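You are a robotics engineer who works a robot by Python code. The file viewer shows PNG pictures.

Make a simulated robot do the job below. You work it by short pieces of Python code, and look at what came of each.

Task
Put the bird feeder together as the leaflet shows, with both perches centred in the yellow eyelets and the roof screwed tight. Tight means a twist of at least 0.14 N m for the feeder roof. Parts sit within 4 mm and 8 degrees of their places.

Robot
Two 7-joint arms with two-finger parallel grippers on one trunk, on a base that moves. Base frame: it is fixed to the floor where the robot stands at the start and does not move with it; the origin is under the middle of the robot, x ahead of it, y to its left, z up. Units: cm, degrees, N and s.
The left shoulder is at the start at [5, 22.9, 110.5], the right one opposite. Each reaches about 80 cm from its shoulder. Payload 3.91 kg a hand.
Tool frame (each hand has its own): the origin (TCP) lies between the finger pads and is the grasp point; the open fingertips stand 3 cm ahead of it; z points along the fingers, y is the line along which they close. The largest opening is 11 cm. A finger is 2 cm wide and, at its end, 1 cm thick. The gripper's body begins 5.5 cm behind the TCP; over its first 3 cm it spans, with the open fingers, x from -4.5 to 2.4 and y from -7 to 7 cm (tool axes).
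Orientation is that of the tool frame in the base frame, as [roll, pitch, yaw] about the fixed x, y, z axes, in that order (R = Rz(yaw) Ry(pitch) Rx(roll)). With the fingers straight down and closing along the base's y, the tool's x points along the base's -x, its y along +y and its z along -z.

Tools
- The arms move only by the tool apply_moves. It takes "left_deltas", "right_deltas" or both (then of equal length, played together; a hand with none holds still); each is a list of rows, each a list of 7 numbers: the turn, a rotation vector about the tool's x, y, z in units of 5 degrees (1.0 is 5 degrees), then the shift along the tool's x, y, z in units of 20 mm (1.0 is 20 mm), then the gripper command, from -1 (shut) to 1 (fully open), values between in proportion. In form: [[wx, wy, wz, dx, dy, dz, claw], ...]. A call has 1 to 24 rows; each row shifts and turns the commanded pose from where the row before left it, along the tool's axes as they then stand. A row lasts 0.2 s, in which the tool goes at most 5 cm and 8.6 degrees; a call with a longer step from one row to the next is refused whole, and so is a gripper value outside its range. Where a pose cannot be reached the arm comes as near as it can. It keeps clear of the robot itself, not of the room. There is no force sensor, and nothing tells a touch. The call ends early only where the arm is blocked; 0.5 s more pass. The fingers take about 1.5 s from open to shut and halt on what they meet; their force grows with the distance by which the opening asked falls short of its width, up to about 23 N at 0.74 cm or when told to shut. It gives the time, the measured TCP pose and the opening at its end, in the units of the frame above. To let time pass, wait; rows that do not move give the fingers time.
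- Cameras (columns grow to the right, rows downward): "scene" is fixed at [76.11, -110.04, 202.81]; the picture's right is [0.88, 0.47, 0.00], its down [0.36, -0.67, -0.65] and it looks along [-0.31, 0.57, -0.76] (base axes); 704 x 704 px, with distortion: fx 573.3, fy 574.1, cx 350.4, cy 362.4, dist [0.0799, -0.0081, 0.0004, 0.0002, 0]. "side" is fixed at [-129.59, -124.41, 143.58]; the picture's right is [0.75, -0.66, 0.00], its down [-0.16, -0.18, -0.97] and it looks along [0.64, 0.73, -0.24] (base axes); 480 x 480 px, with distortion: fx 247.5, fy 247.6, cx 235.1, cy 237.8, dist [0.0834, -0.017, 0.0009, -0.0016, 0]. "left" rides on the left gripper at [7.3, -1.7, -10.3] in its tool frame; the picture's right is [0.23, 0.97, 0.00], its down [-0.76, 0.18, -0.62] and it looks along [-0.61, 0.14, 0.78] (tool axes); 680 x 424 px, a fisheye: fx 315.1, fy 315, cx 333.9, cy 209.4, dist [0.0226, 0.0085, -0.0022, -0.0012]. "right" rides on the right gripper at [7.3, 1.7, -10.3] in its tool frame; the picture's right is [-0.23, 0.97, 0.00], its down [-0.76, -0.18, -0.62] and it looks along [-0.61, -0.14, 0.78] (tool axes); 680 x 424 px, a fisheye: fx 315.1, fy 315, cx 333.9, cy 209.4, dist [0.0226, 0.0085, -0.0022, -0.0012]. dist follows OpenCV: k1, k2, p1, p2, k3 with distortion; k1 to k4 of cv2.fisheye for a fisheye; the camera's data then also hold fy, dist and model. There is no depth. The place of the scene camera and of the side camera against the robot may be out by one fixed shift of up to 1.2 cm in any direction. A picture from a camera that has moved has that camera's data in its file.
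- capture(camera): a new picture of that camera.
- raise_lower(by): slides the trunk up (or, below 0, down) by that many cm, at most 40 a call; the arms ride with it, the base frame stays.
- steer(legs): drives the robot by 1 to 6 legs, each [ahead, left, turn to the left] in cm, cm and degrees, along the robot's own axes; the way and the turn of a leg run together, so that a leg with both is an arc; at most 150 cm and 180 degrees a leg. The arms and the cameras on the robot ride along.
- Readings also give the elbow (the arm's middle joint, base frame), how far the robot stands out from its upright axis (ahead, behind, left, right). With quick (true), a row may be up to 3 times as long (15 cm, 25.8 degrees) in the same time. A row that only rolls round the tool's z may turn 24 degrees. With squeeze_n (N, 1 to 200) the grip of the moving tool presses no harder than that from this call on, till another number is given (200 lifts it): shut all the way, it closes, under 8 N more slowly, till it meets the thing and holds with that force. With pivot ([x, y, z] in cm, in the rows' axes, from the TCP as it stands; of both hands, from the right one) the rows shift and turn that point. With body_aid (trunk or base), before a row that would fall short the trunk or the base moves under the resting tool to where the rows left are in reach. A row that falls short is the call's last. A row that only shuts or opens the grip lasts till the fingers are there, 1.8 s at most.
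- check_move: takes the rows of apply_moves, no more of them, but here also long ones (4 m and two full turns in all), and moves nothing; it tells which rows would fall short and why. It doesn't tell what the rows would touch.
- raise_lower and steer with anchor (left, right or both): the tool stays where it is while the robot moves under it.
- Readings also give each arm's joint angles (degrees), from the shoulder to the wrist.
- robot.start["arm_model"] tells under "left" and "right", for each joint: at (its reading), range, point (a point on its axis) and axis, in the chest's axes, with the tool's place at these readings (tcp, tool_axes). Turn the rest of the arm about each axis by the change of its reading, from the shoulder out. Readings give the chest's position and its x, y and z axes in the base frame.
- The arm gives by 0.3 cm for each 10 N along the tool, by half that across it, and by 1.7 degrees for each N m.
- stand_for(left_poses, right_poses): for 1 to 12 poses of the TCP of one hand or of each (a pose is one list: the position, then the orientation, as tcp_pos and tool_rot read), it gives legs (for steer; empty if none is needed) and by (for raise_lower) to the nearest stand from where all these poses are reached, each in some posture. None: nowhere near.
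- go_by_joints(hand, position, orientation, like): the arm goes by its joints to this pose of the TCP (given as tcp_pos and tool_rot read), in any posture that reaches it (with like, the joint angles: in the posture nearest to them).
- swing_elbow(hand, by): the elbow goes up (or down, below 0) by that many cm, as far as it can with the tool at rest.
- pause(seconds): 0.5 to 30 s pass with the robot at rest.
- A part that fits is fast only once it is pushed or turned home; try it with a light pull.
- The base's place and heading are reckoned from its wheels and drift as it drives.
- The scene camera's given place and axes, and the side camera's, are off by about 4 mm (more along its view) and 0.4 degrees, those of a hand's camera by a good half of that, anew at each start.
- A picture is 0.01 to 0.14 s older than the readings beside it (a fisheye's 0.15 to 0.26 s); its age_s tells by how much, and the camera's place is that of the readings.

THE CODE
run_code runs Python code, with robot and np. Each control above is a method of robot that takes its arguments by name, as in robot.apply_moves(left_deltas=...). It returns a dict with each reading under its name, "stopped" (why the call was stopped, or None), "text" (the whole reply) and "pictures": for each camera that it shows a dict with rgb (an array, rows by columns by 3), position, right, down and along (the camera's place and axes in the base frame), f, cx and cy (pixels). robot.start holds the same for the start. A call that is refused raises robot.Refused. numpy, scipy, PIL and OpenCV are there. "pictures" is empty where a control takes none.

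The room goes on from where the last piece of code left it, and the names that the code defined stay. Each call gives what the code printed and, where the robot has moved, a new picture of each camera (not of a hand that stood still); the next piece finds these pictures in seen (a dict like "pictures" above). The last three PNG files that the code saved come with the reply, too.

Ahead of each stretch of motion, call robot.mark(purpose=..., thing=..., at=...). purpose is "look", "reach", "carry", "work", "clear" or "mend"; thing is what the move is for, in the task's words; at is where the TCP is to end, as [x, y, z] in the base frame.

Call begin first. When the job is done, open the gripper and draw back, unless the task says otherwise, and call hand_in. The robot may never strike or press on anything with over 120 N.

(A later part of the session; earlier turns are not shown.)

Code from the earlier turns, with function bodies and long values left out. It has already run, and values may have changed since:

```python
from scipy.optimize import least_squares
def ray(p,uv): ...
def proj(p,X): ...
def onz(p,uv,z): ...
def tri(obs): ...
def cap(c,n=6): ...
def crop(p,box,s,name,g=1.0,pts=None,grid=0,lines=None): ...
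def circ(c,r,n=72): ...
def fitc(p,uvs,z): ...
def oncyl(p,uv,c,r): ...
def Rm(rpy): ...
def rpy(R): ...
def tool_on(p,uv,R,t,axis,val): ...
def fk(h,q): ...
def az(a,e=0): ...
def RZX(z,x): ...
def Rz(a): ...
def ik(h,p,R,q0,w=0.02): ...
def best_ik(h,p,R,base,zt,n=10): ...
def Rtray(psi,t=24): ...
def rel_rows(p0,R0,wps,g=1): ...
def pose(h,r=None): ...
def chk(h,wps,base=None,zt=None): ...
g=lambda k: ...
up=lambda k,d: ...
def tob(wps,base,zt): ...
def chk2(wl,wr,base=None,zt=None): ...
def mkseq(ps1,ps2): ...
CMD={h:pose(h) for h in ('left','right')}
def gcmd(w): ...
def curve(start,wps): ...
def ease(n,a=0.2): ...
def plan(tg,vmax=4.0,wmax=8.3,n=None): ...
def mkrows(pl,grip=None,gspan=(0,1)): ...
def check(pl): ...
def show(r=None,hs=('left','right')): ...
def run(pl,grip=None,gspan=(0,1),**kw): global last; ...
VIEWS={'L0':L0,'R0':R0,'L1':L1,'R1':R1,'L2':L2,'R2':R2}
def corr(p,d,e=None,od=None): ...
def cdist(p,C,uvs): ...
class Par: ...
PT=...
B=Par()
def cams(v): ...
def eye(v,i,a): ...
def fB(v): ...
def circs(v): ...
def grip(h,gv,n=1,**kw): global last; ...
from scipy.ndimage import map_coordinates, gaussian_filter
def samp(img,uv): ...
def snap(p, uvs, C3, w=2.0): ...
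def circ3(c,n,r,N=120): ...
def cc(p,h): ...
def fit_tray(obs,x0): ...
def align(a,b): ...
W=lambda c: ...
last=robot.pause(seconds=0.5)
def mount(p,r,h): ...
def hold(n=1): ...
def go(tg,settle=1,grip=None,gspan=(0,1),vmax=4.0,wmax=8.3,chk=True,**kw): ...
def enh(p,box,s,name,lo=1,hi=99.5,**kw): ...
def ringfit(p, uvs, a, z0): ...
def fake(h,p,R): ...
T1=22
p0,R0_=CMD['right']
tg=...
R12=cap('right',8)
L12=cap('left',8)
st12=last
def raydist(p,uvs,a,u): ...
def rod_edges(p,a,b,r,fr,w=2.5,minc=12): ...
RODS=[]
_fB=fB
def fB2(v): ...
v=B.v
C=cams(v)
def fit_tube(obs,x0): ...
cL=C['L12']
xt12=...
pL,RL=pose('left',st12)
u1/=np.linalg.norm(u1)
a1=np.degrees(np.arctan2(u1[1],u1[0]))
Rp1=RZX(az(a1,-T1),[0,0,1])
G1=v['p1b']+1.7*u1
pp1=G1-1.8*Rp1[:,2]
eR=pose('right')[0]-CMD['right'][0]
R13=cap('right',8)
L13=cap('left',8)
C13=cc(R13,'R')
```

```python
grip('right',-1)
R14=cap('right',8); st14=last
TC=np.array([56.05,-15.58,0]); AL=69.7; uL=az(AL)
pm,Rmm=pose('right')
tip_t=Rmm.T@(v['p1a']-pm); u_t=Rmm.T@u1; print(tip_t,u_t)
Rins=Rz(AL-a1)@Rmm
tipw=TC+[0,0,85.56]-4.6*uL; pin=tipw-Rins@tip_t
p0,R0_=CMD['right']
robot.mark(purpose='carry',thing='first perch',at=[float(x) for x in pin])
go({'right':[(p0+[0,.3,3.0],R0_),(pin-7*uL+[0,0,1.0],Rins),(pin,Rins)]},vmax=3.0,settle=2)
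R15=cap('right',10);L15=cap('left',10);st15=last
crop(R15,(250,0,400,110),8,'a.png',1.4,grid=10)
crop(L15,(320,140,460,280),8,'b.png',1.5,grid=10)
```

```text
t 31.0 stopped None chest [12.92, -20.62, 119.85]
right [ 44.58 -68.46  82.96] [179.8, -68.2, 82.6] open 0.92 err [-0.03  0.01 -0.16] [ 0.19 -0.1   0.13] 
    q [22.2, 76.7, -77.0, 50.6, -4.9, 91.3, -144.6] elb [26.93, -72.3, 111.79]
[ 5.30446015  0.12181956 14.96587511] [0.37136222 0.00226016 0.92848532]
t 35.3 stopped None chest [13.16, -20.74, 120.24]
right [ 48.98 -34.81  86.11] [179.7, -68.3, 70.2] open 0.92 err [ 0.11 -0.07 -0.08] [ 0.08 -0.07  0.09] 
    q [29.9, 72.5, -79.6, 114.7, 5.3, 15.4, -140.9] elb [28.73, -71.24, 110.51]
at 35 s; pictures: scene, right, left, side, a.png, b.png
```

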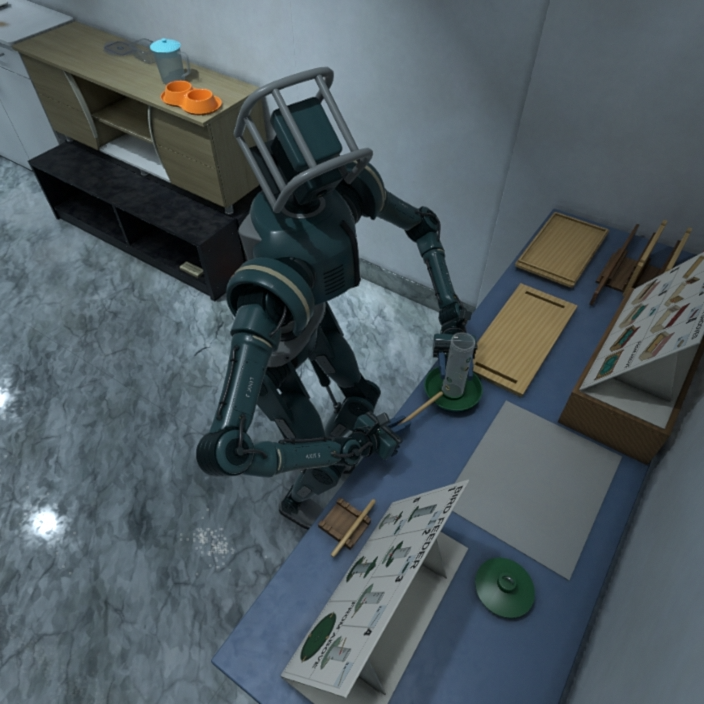

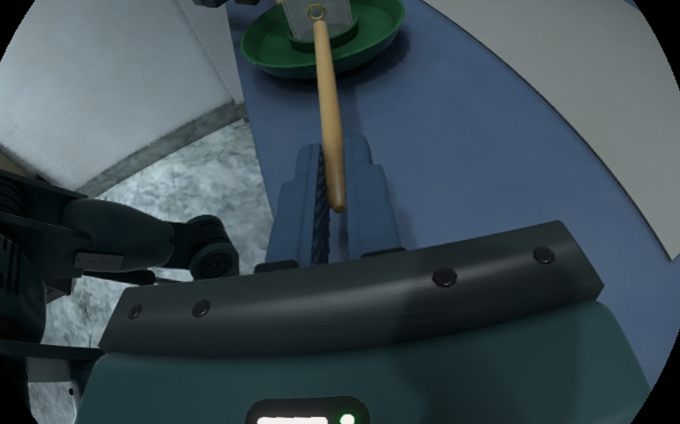

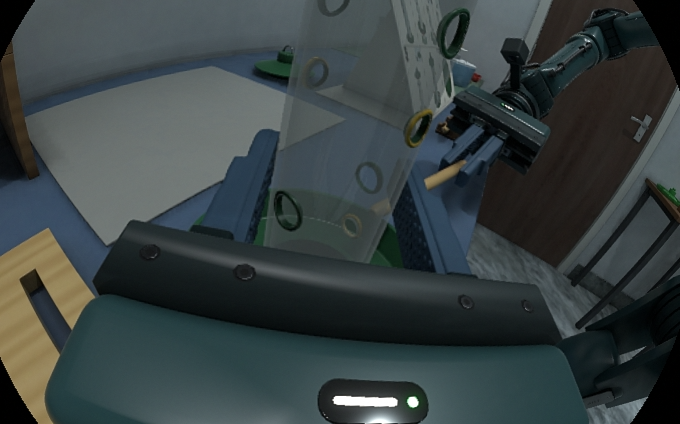

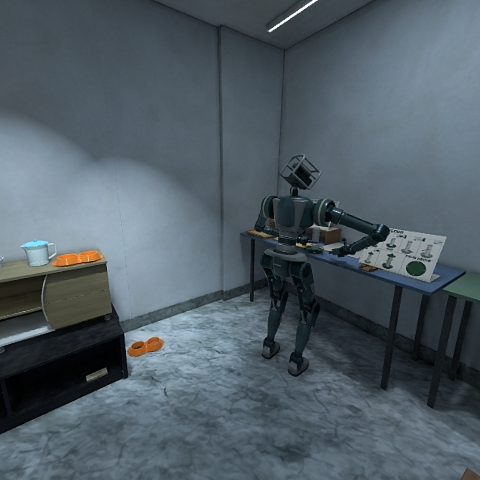

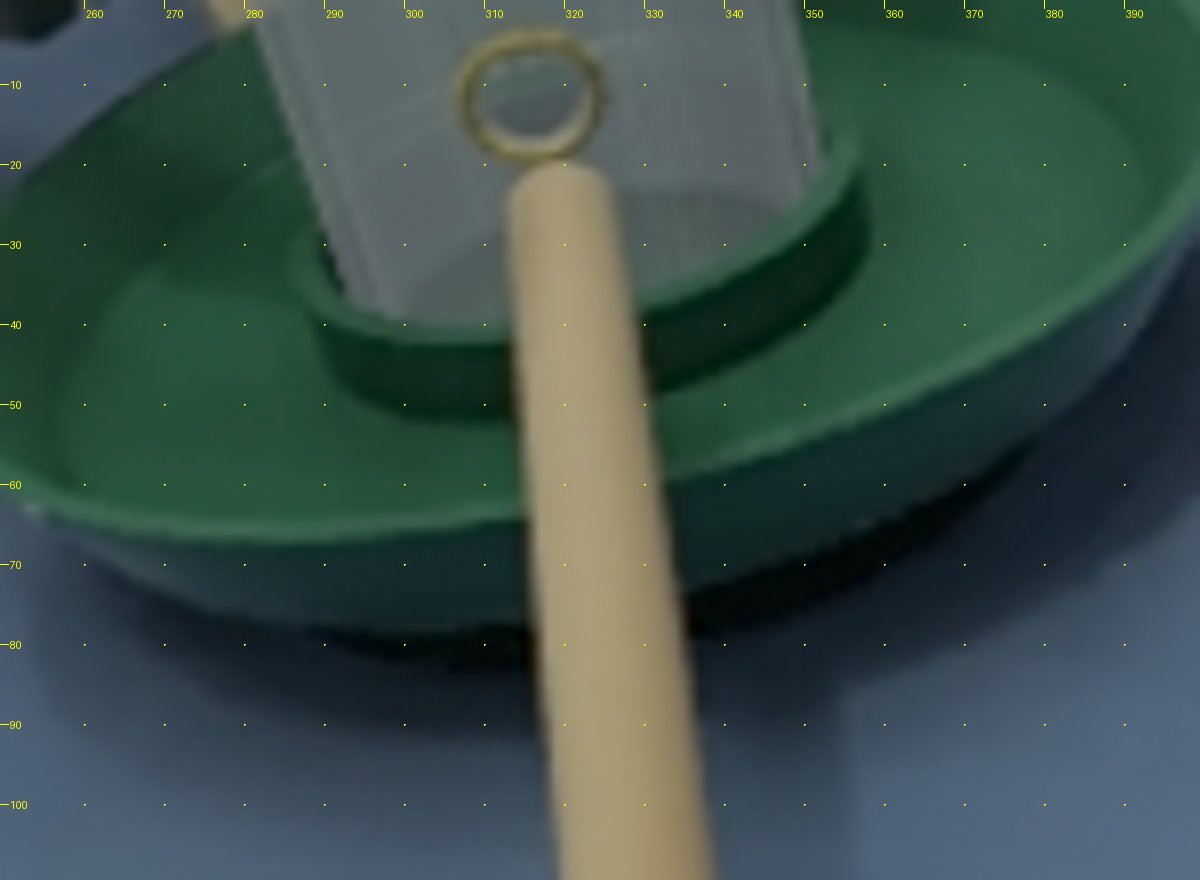

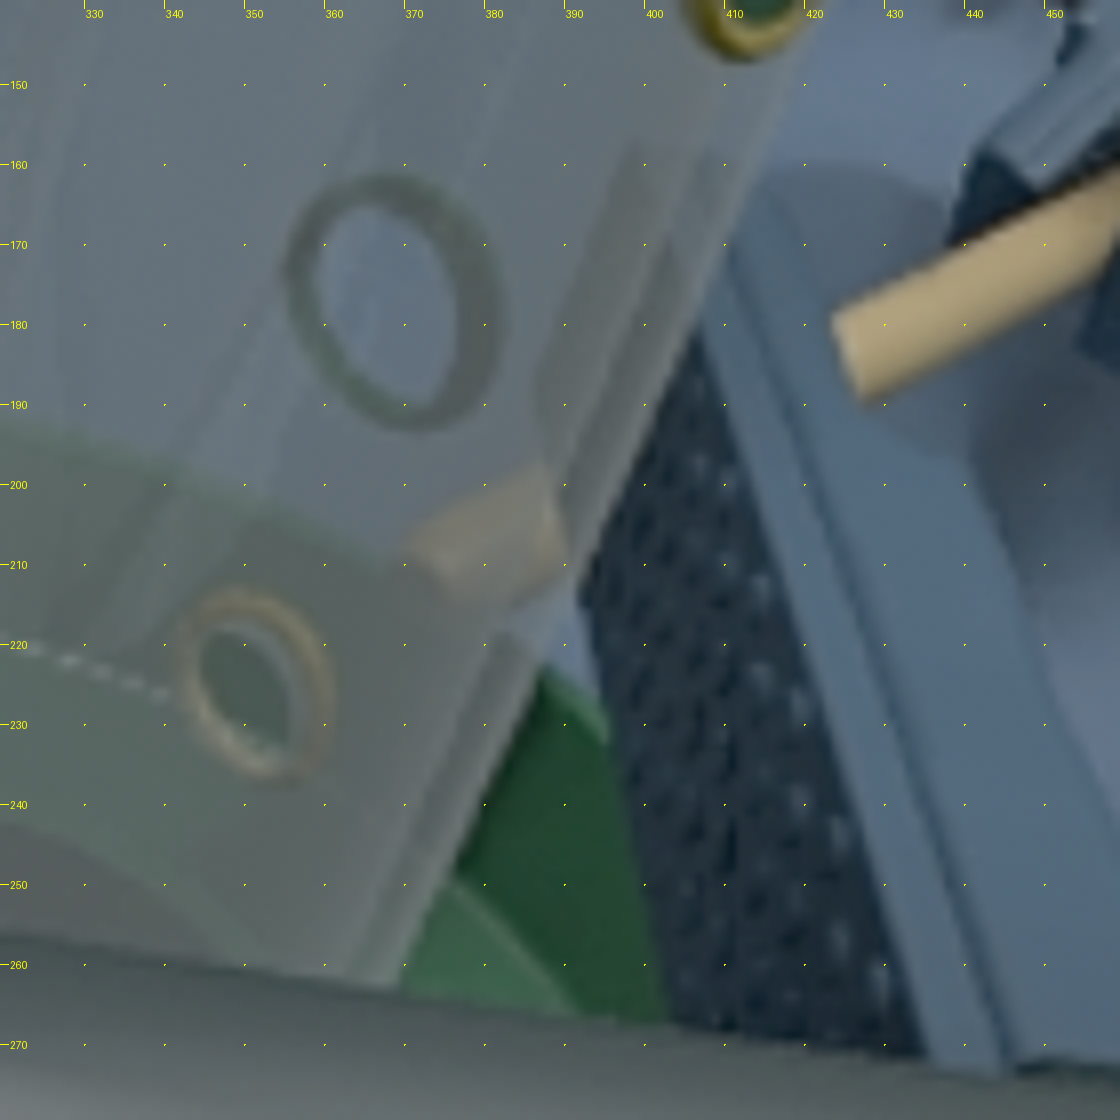

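```python
cR15=cc(R15,'R'); cL15=cc(L15,'L')
E1,res=tri([(cR15,(315.9,11.5)),(cL15,(351.3,225.5))]); print('eyelet',E1,res)
def fit_rod(obs,a0,b0,ends=(),r=0.46):
    def f(x):
        a,b=x[:3],x[3:]; u=(a-b)/np.linalg.norm(a-b); o=[]
        for p,uv in obs: o.append((np.abs(raydist(p,uv,a,u))-r)/np.linalg.norm((a+b)/2-p['position'])*315)
        for p,w,uv in ends: o.append((proj(p,a if w=='a' else b)[0]-uv)*.5)
        o.append([(np.linalg.norm(a-b)-16)/.03]); o.append((a-a0)/5)
        return np.concatenate(o)
    s=least_squares(f,np.r_[a0,b0],loss='soft_l1'); a,b=s.x[:3],s.x[3:]; u=(a-b)/np.linalg.norm(a-b)
    print('tip',np.round(a,2),'rear',np.round(b,2),'az',round(np.degrees(np.arctan2(u[1],u[0])),2),'el',round(np.degrees(np.arcsin(u[2])),2),'res',np.round(s.fun,1)); return a,b,u
pm,Rmm=pose('right'); a0=pm+Rmm@tip_t; b0=a0-16*(Rmm@u_t); print('nominal',a0,b0)
eR15=rod_edges(cR15,a0,b0,.46,np.linspace(.06,.72,10),w=4)
eL15=np.array([(426,177.7),(438,171.3),(448,165.7),(458,160.3),(430,188.7),(442,181.7),(452,175.7),(378,202),(385,198.3),(386,213.7)])
a,b,u=fit_rod([(cR15,eR15),(cL15,eL15)],a0,b0,ends=[(cR15,'b',(339.5,210.5)),(cR15,'a',(319,22.3))])
xt=fit_tube([(cL15,0,180,(351.3,225.5)),(cL15,1,180,(368.8,177.3)),(cL15,1,0,(287.3,210.3)),(cL15,2,90,(418,128)),(cL15,2,270,(315.3,72.2)),(cL15,3,90,(453,33)),(cR15,0,180,(315.9,11.5))],[55.86,-15.39,69.5,0,2.65])
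d=E1-a; print('along',d@uL,'lateral',d@az(AL+90),'up',d[2], 'miss of ray',np.round(d-(d@u)*u,2))
enh(L15,(335,185,400,245),16,'b.png',grid=5,lines=[proj(cL15,[a+u*t for t in np.linspace(-3,4,10)]),proj(cL15,circ3(a-.4*u,u,.46)),proj(cL15,circ3(E1,uL,.65))])
crop(R15,(295,0,345,50),16,'a.png',1.2,grid=5,lines=[proj(cR15,[a+u*t for t in np.linspace(-3,4,10)]),proj(cR15,circ3(a-.4*u,u,.46)),proj(cR15,circ3(E1,uL,.65))])
```

```text
eyelet [ 55.08449669 -18.06240393  85.566759  ] [array([ 0.7, -0.5]), array([0.8, 0.8])]
nominal [ 54.5426943  -19.94997663  85.50527461] [ 49.01582338 -34.96506618  85.47728461]
tip [ 54.44 -20.12  85.59] rear [ 48.92 -35.14  85.66] az 69.78 el -0.23 res [-0.4  0.2 -0.2 -0.1  0.7  0.5  0.5  0.2  0.5  0.   0.6  0.4  0.7  0.5
  0.6  0.3  0.1  0.2  0.   0.1 -0.3 -0.2  0.2  0.4  0.3  0.4  0.4  0.1
  0.1 -0.2  0.2  0.   0.1 -0.2 -0.  -0.  -0.   0. ]
tube [ 5.605e+01 -1.558e+01  6.944e+01  1.000e-02  2.660e+00] [ 0.3  0.5  0.3  0.3 -0.3 -0.2 -0.1 -0.7 -0.1  1.   0.5 -0.1  1.1 -0.6
  0.1]
along 2.154143818450063 lateral 0.11497904837422027 up -0.025414239953917672 miss of ray [-0.11  0.04 -0.02]
at 35 s; pictures: b.png, a.png
```

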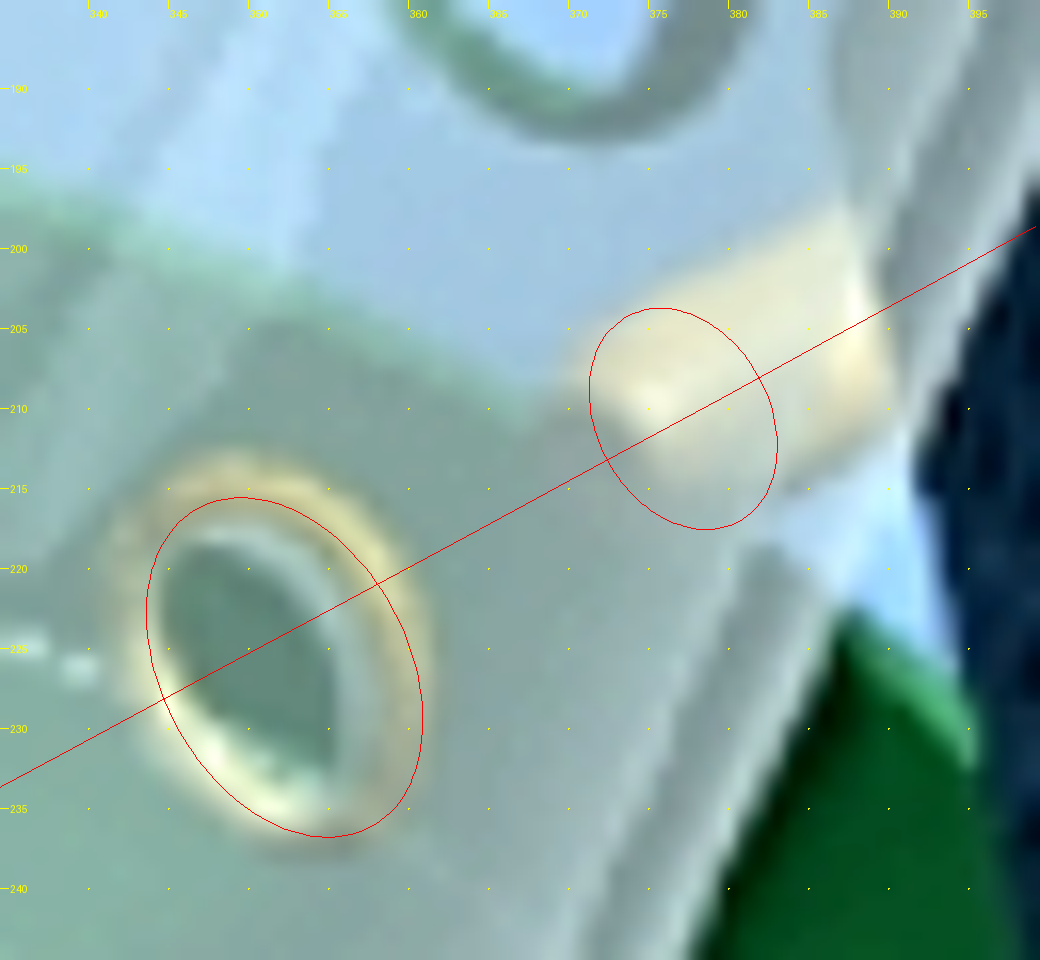

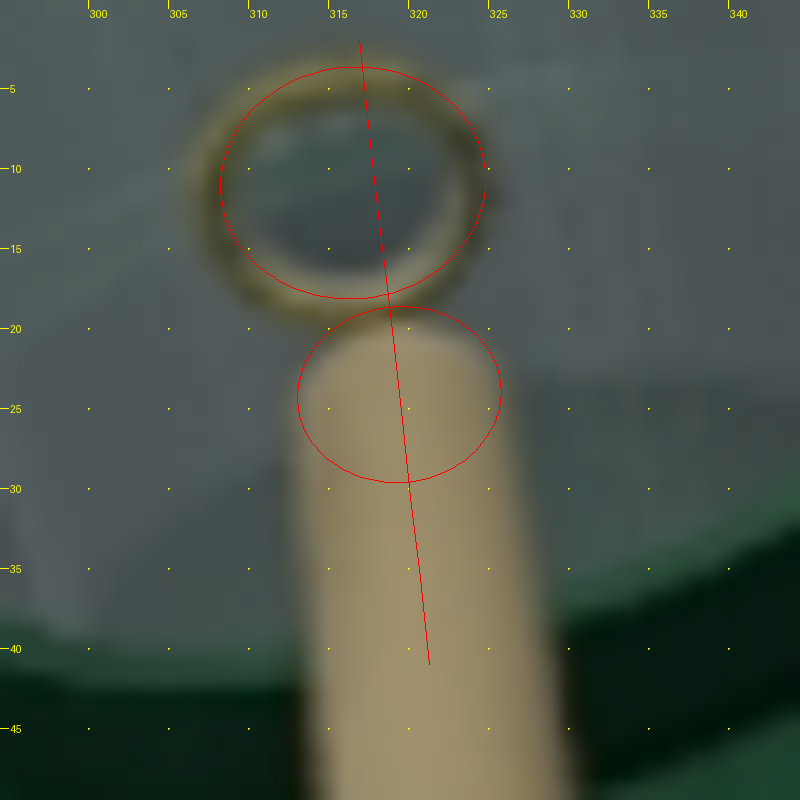

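```python
AL=69.55; uL=az(AL); nL=az(AL+90)
pm,Rmm=pose('right'); tip_t=Rmm.T@(a-pm); u_t=Rmm.T@u
p0,R0_=CMD['right']
dR=align(u,uL); Rn=dR@R0_; pn=p0+(R0_@tip_t-Rn@tip_t)+.15*nL+[0,0,-.04]
robot.mark(purpose='work',thing='first perch',at=[float(x) for x in pn+12.8*uL])
go({'right':[(pn+1.75*uL,Rn)]},vmax=.7,settle=2)
R16=cap('right',10);L16=cap('left',10);st16=last
enh(L16,(335,185,400,245),16,'b.png',grid=5)
crop(R16,(295,0,345,50),16,'a.png',1.2,grid=5)
```

```text
t 36.4 stopped None chest [13.16, -20.74, 120.24]
right [ 49.38 -33.02  85.94] [179.8, -68.3, 69.6] open 0.92 err [ 0.1   0.01 -0.15] [-0.12  0.04 -0.18] 
    q [30.2, 69.8, -79.3, 115.1, 4.8, 12.1, -140.3] elb [29.34, -70.62, 109.29]
at 36 s; pictures: scene, right, side, b.png, a.png
```

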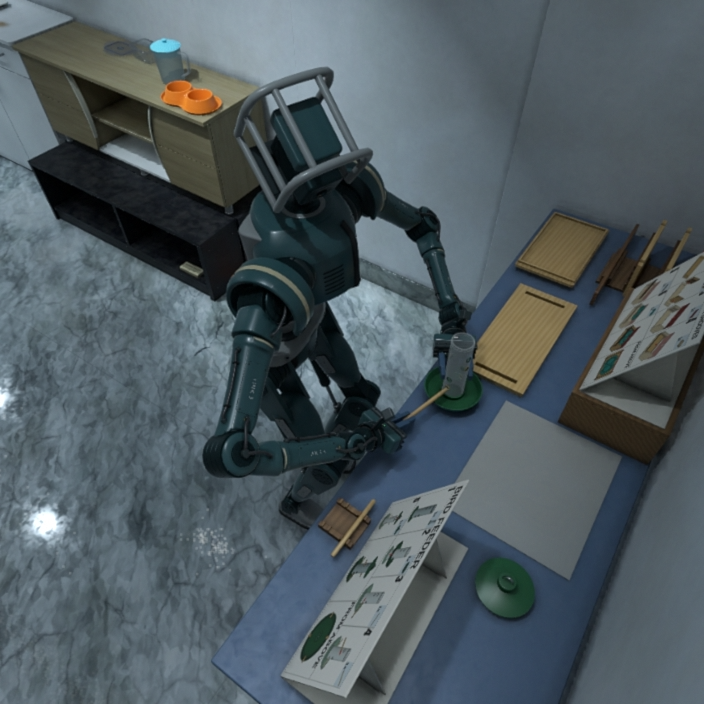

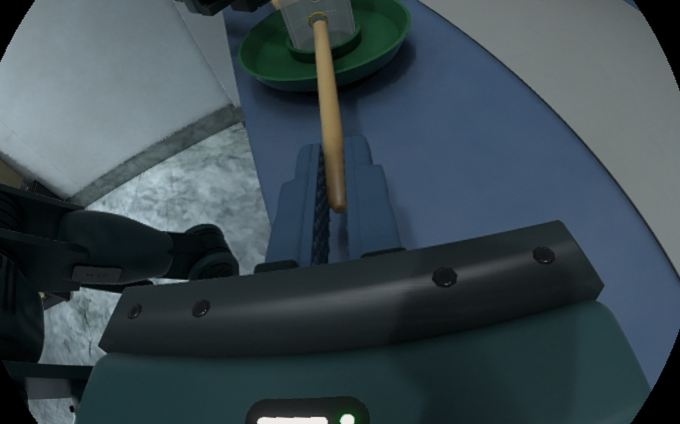

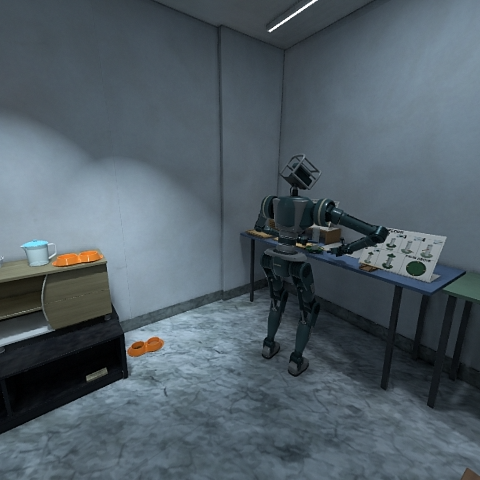

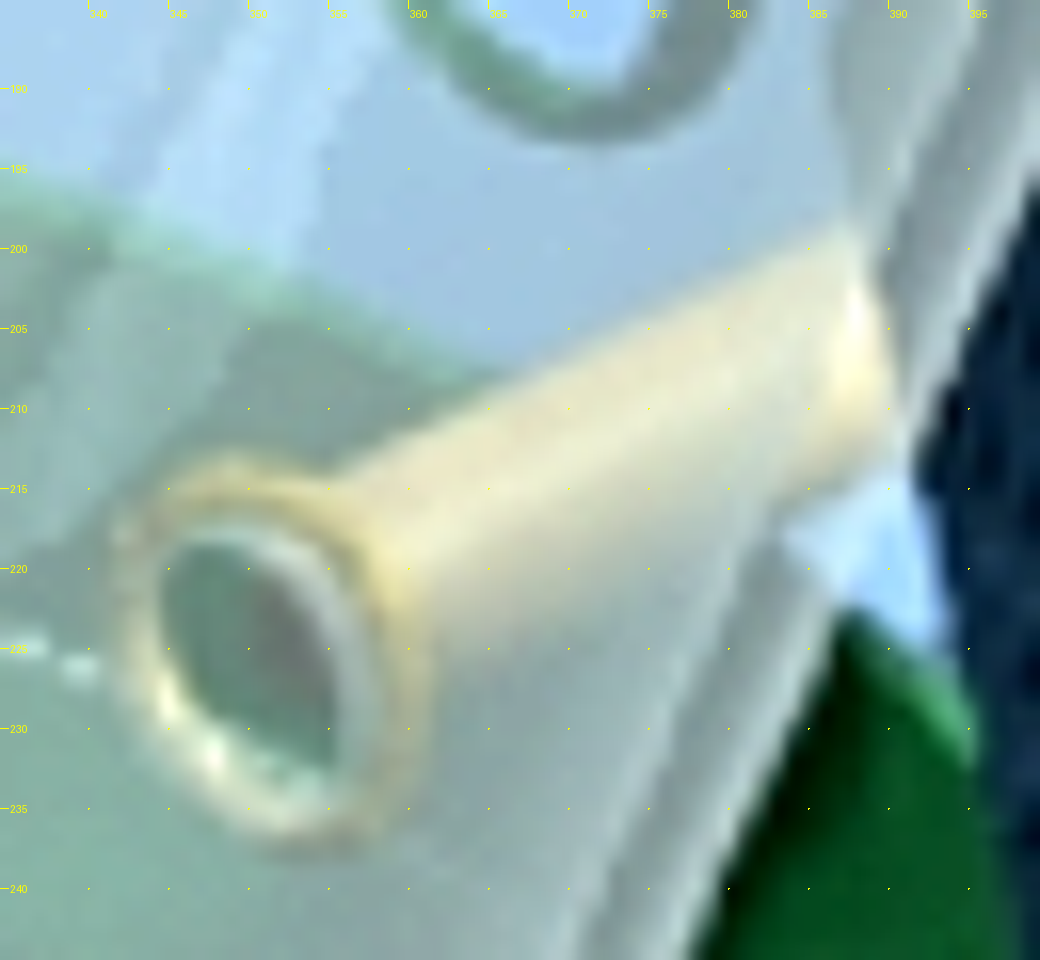

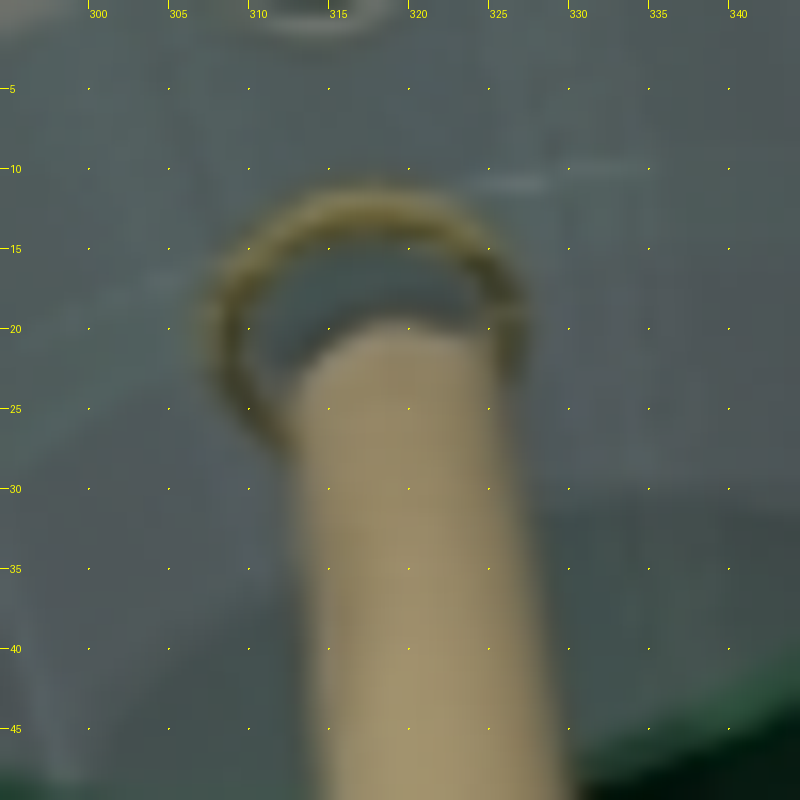

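```python
p0,R0_=CMD['right']; pn=p0+.10*nL+[0,0,-.03]
go({'right':[(pn+.15*uL,R0_),(pn+4.5*uL,R0_)]},vmax=.5,settle=2)
show(hs=('left',))
R17=cap('right',10);L17=cap('left',10);st17=last
enh(L17,(260,160,460,280),6,'b.png',grid=10)
crop(R17,(270,0,380,90),10,'a.png',1.2,grid=5)
```

```text
t 39.5 stopped None chest [13.15, -20.73, 120.23]
right [ 50.83 -28.79  86.09] [179.8, -68.3, 69.6] open 0.92 err [ 0.07 -0.01  0.03] [-0.12  0.04 -0.18] 
    q [35.6, 62.8, -82.7, 114.1, 3.3, 5.8, -137.1] elb [32.24, -68.63, 107.42]
t 39.5 stopped None chest [13.15, -20.73, 120.23]
left [ 55.46 -14.23  89.47] [13.5, -89.6, 101.1] open 5.66 err [ 0.21 -0.06 -0.13] [-0.39 -0.08 -0.4 ] 
    q [33.3, 42.0, -73.1, 95.4, 4.0, 24.6, -140.0] elb [27.65, 22.82, 100.09]
at 40 s; pictures: scene, right, left, side, b.png, a.png
```

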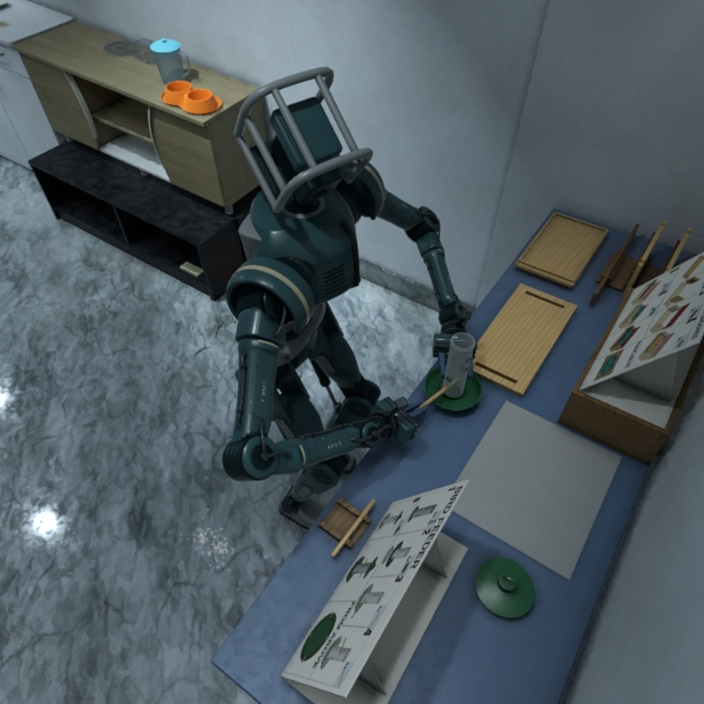

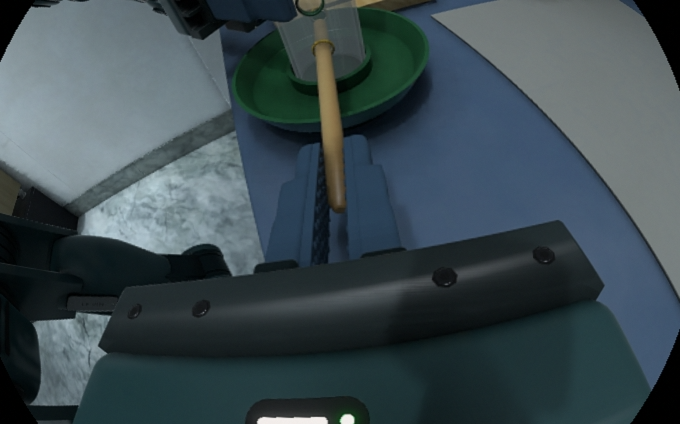

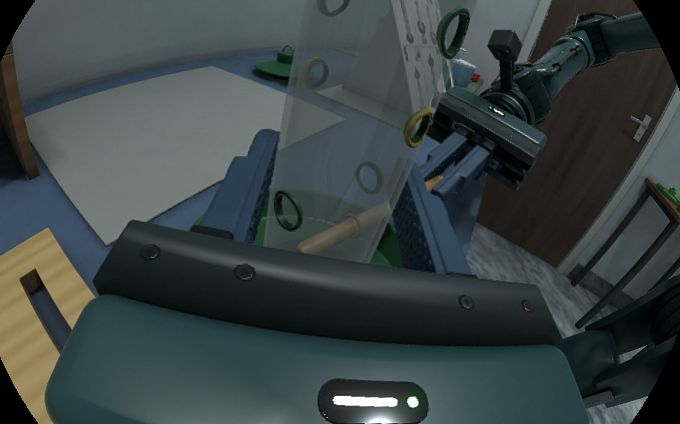

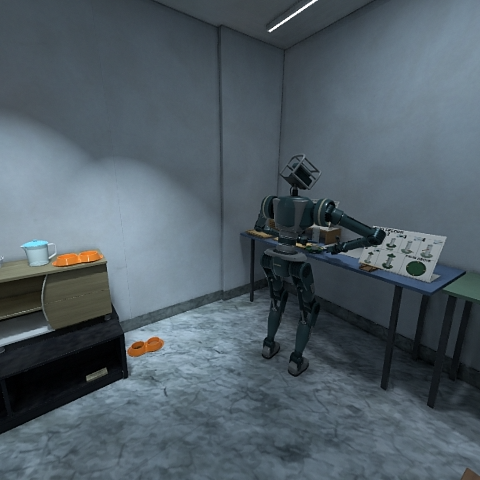

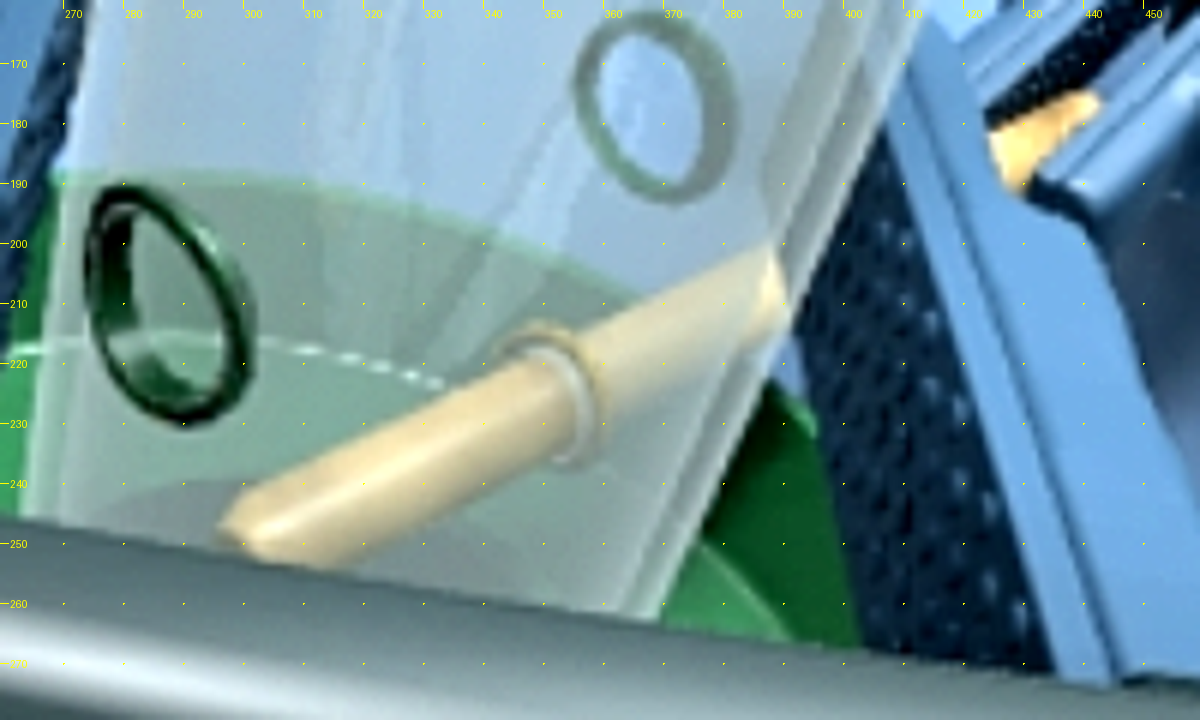

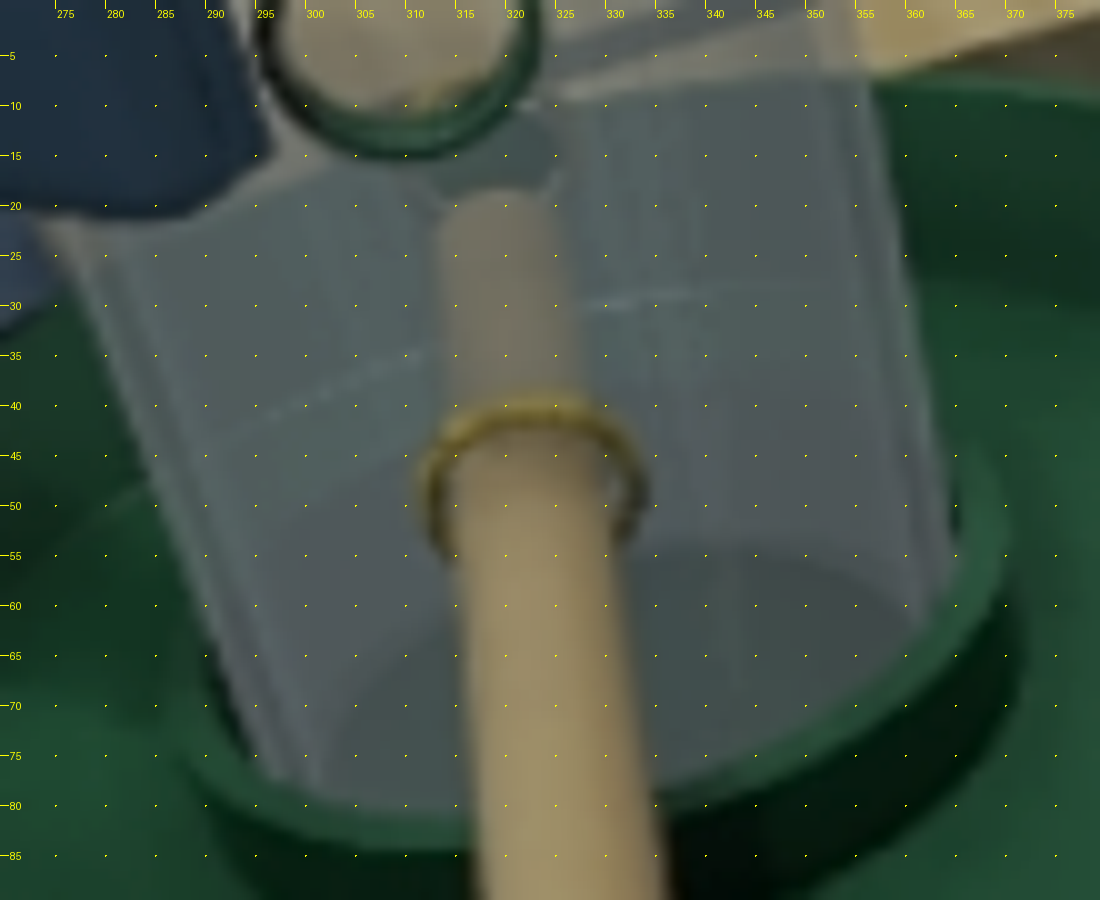

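```python
p0,R0_=CMD['right']; pn=p0-.02*nL+[0,0,-.04]
go({'right':[(pn+.3*uL,R0_),(pn+6.0*uL,R0_)]},vmax=.6,settle=2)
show(hs=('left',))
R18=cap('right',10);L18=cap('left',10);st18=last
enh(L18,(260,160,460,280),6,'b.png',grid=10)
crop(R18,(260,0,410,230),5.5,'a.png',1.4,grid=10)
```

```text
t 42.4 stopped None chest [13.16, -20.73, 120.23]
right [ 52.96 -23.23  86.01] [179.8, -68.3, 69.6] open 0.92 err [ 0.09 -0.06 -0.01] [-0.12  0.04 -0.18] 
    q [41.6, 52.7, -86.4, 110.4, 3.0, -0.9, -134.1] elb [35.83, -65.3, 105.08]
t 42.4 stopped None chest [13.16, -20.73, 120.23]
left [ 55.39 -14.29  89.49] [12.8, -89.7, 101.9] open 5.66 err [ 0.14 -0.12 -0.11] [-0.29 -0.06 -0.3 ] 
    q [33.3, 42.0, -73.0, 95.4, 4.0, 24.5, -140.1] elb [27.65, 22.82, 100.09]
at 42 s; pictures: scene, right, side, b.png, a.png
```

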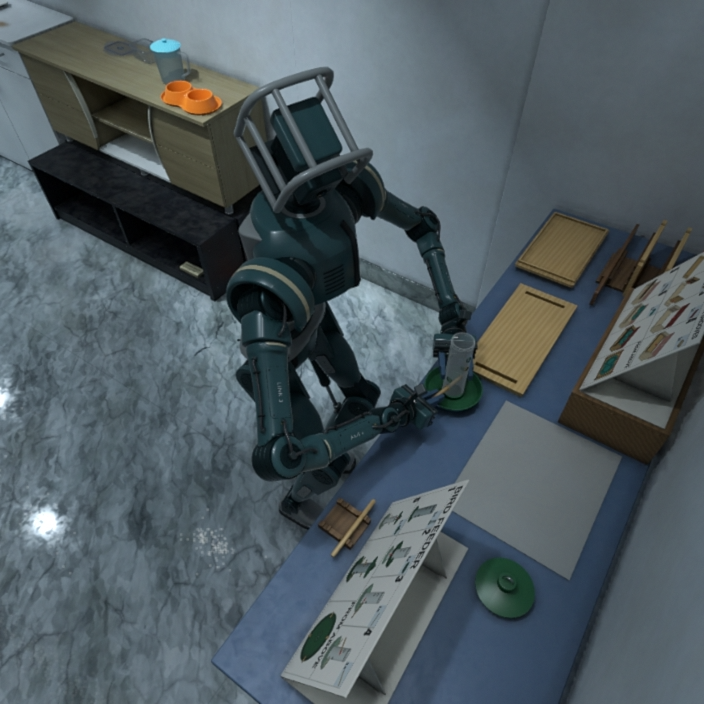

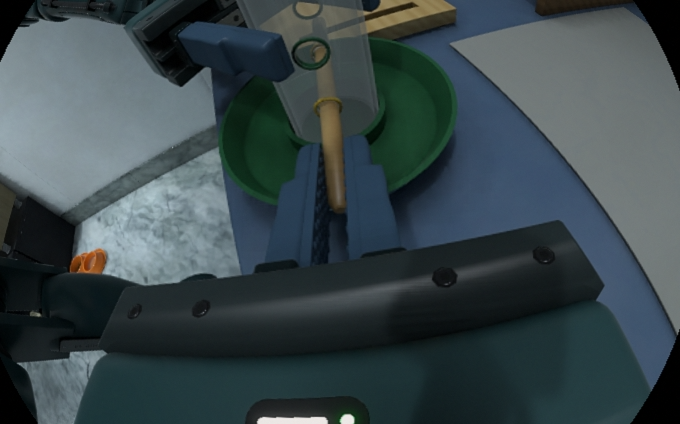

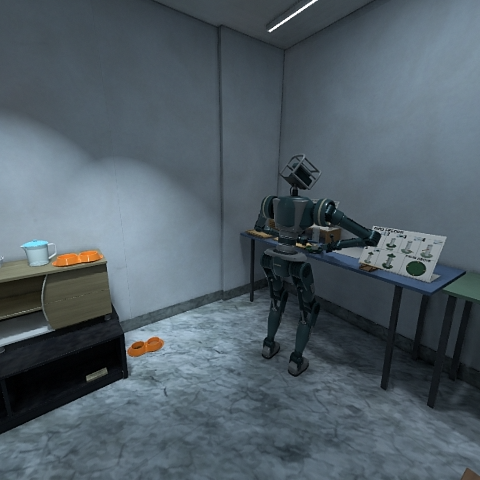

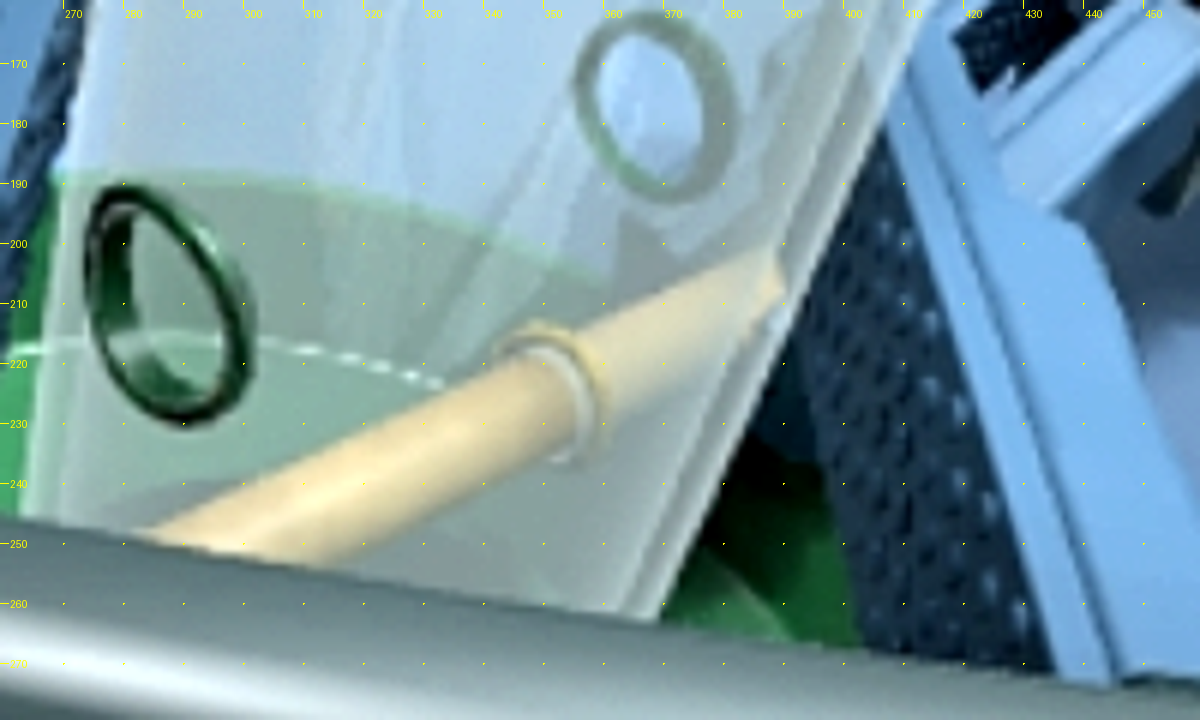

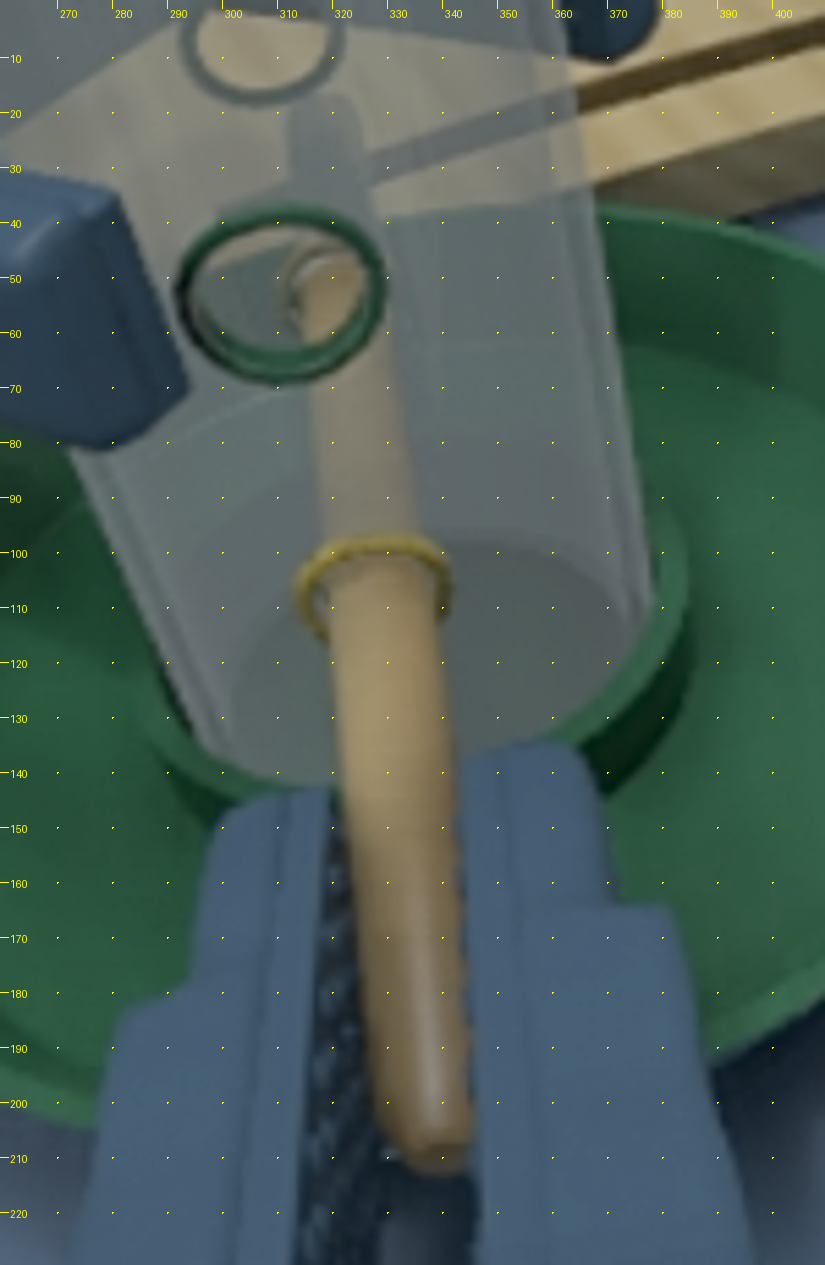

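```python
def online(p,uvs,a,u):
    d=ray(p,uvs); out=[]
    for di in d:
        s=np.linalg.lstsq(np.c_[u,-di],p['position']-a,rcond=None)[0]; out.append(s[0])
    return np.array(out)
cR18=cc(R18,'R'); cL18=cc(L18,'L')
E,res=tri([(cR18,(327.2,107.7)),(cL18,(351.3,225.3))]); print(E,res)
print(tri([(cR18,(310.7,53)),(cL18,(368.8,177.3))]),tri([(cR18,(307,6)),(cL18,(287.5,210.3))]))
for el in (0,.8):
    s=online(cR18,[(338.8,210),(327.2,107.7),(319.5,52.7),(317.7,19.3)],E,az(AL,el)); print(el,np.round(s,2),'len',s[3]-s[0],'offcentre',(s[0]+s[3])/2-(s[1]+s[2])/2, 'by rear',s[0]+8-2.68)
pm,Rmm=pose('right'); print('by arm',(pm+Rmm@tip_t-np.array([56.05,-15.58,85.56]))@uL-8)
enh(R18,(300,5,345,75),15,'a.png',grid=5)
```

```text
[ 54.94301741 -17.99221632  85.6356794 ] [array([ 1.4, -0.9]), array([1.2, 0.9])]
(array([ 54.95655182, -18.01209855,  88.96046683]), [array([ 1.1, -0.9]), array([0.9, 0.8])]) (array([ 56.76460226, -13.02406886,  88.96123161]), [array([ 0.7, -0.8]), array([1. , 1.1])])
0 [-5.98 -0.06  5.27 10.17] len 16.14748247522194 offcentre -0.5120678448802587 by rear -0.6624731773742591
0.8 [-5.94 -0.06  5.15  9.88] len 15.814434661658108 offcentre -0.5747972033746978 by rear -0.6155140891929727
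by arm -0.5768750943683818
at 42 s; pictures: a.png
```

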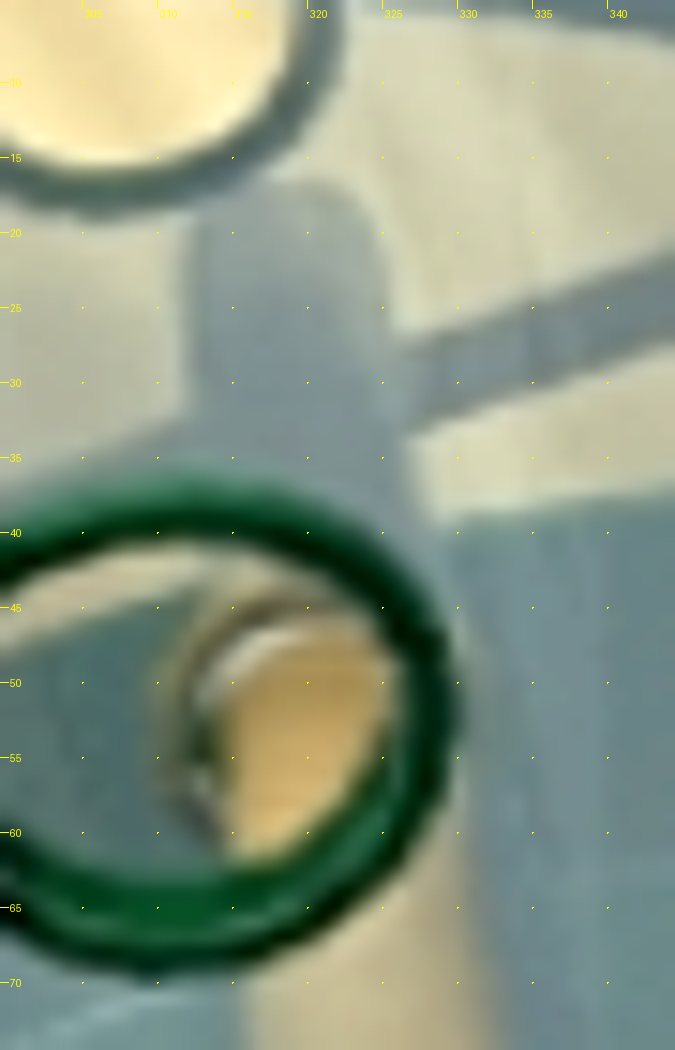

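```python
p0,R0_=CMD['right']
go({'right':[(p0+.57*uL+[0,0,.04],R0_)]},vmax=.3,settle=1)
robot.mark(purpose='clear',thing='first perch',at=[float(x) for x in p0-4*uL+[0,0,1]])
grip('right',gcmd(2.4))
R19=cap('right',10);L19=cap('left',10);st19=last
crop(R19,(260,0,410,230),5.5,'a.png',1.4,grid=10)
enh(L19,(260,160,460,280),6,'b.png',grid=10)
```

```text
t 43.1 stopped None chest [13.16, -20.73, 120.24]
right [ 53.08 -22.81  86.  ] [179.8, -68.3, 69.6] open 0.92 err [ 0.01 -0.18 -0.06] [-0.12  0.04 -0.18] 
    q [42.2, 52.0, -86.7, 110.0, 3.0, -1.3, -133.9] elb [36.17, -64.82, 104.91]
t 43.7 stopped None chest [13.16, -20.73, 120.24]
right [ 53.09 -22.8   86.  ] [179.8, -68.3, 69.6] open 2.42 err [ 0.02 -0.17 -0.06] [-0.12  0.04 -0.18] 
    q [42.2, 51.9, -86.7, 110.0, 3.0, -1.3, -133.9] elb [36.17, -64.82, 104.91]
at 44 s; pictures: scene, right, side, a.png, b.png
```

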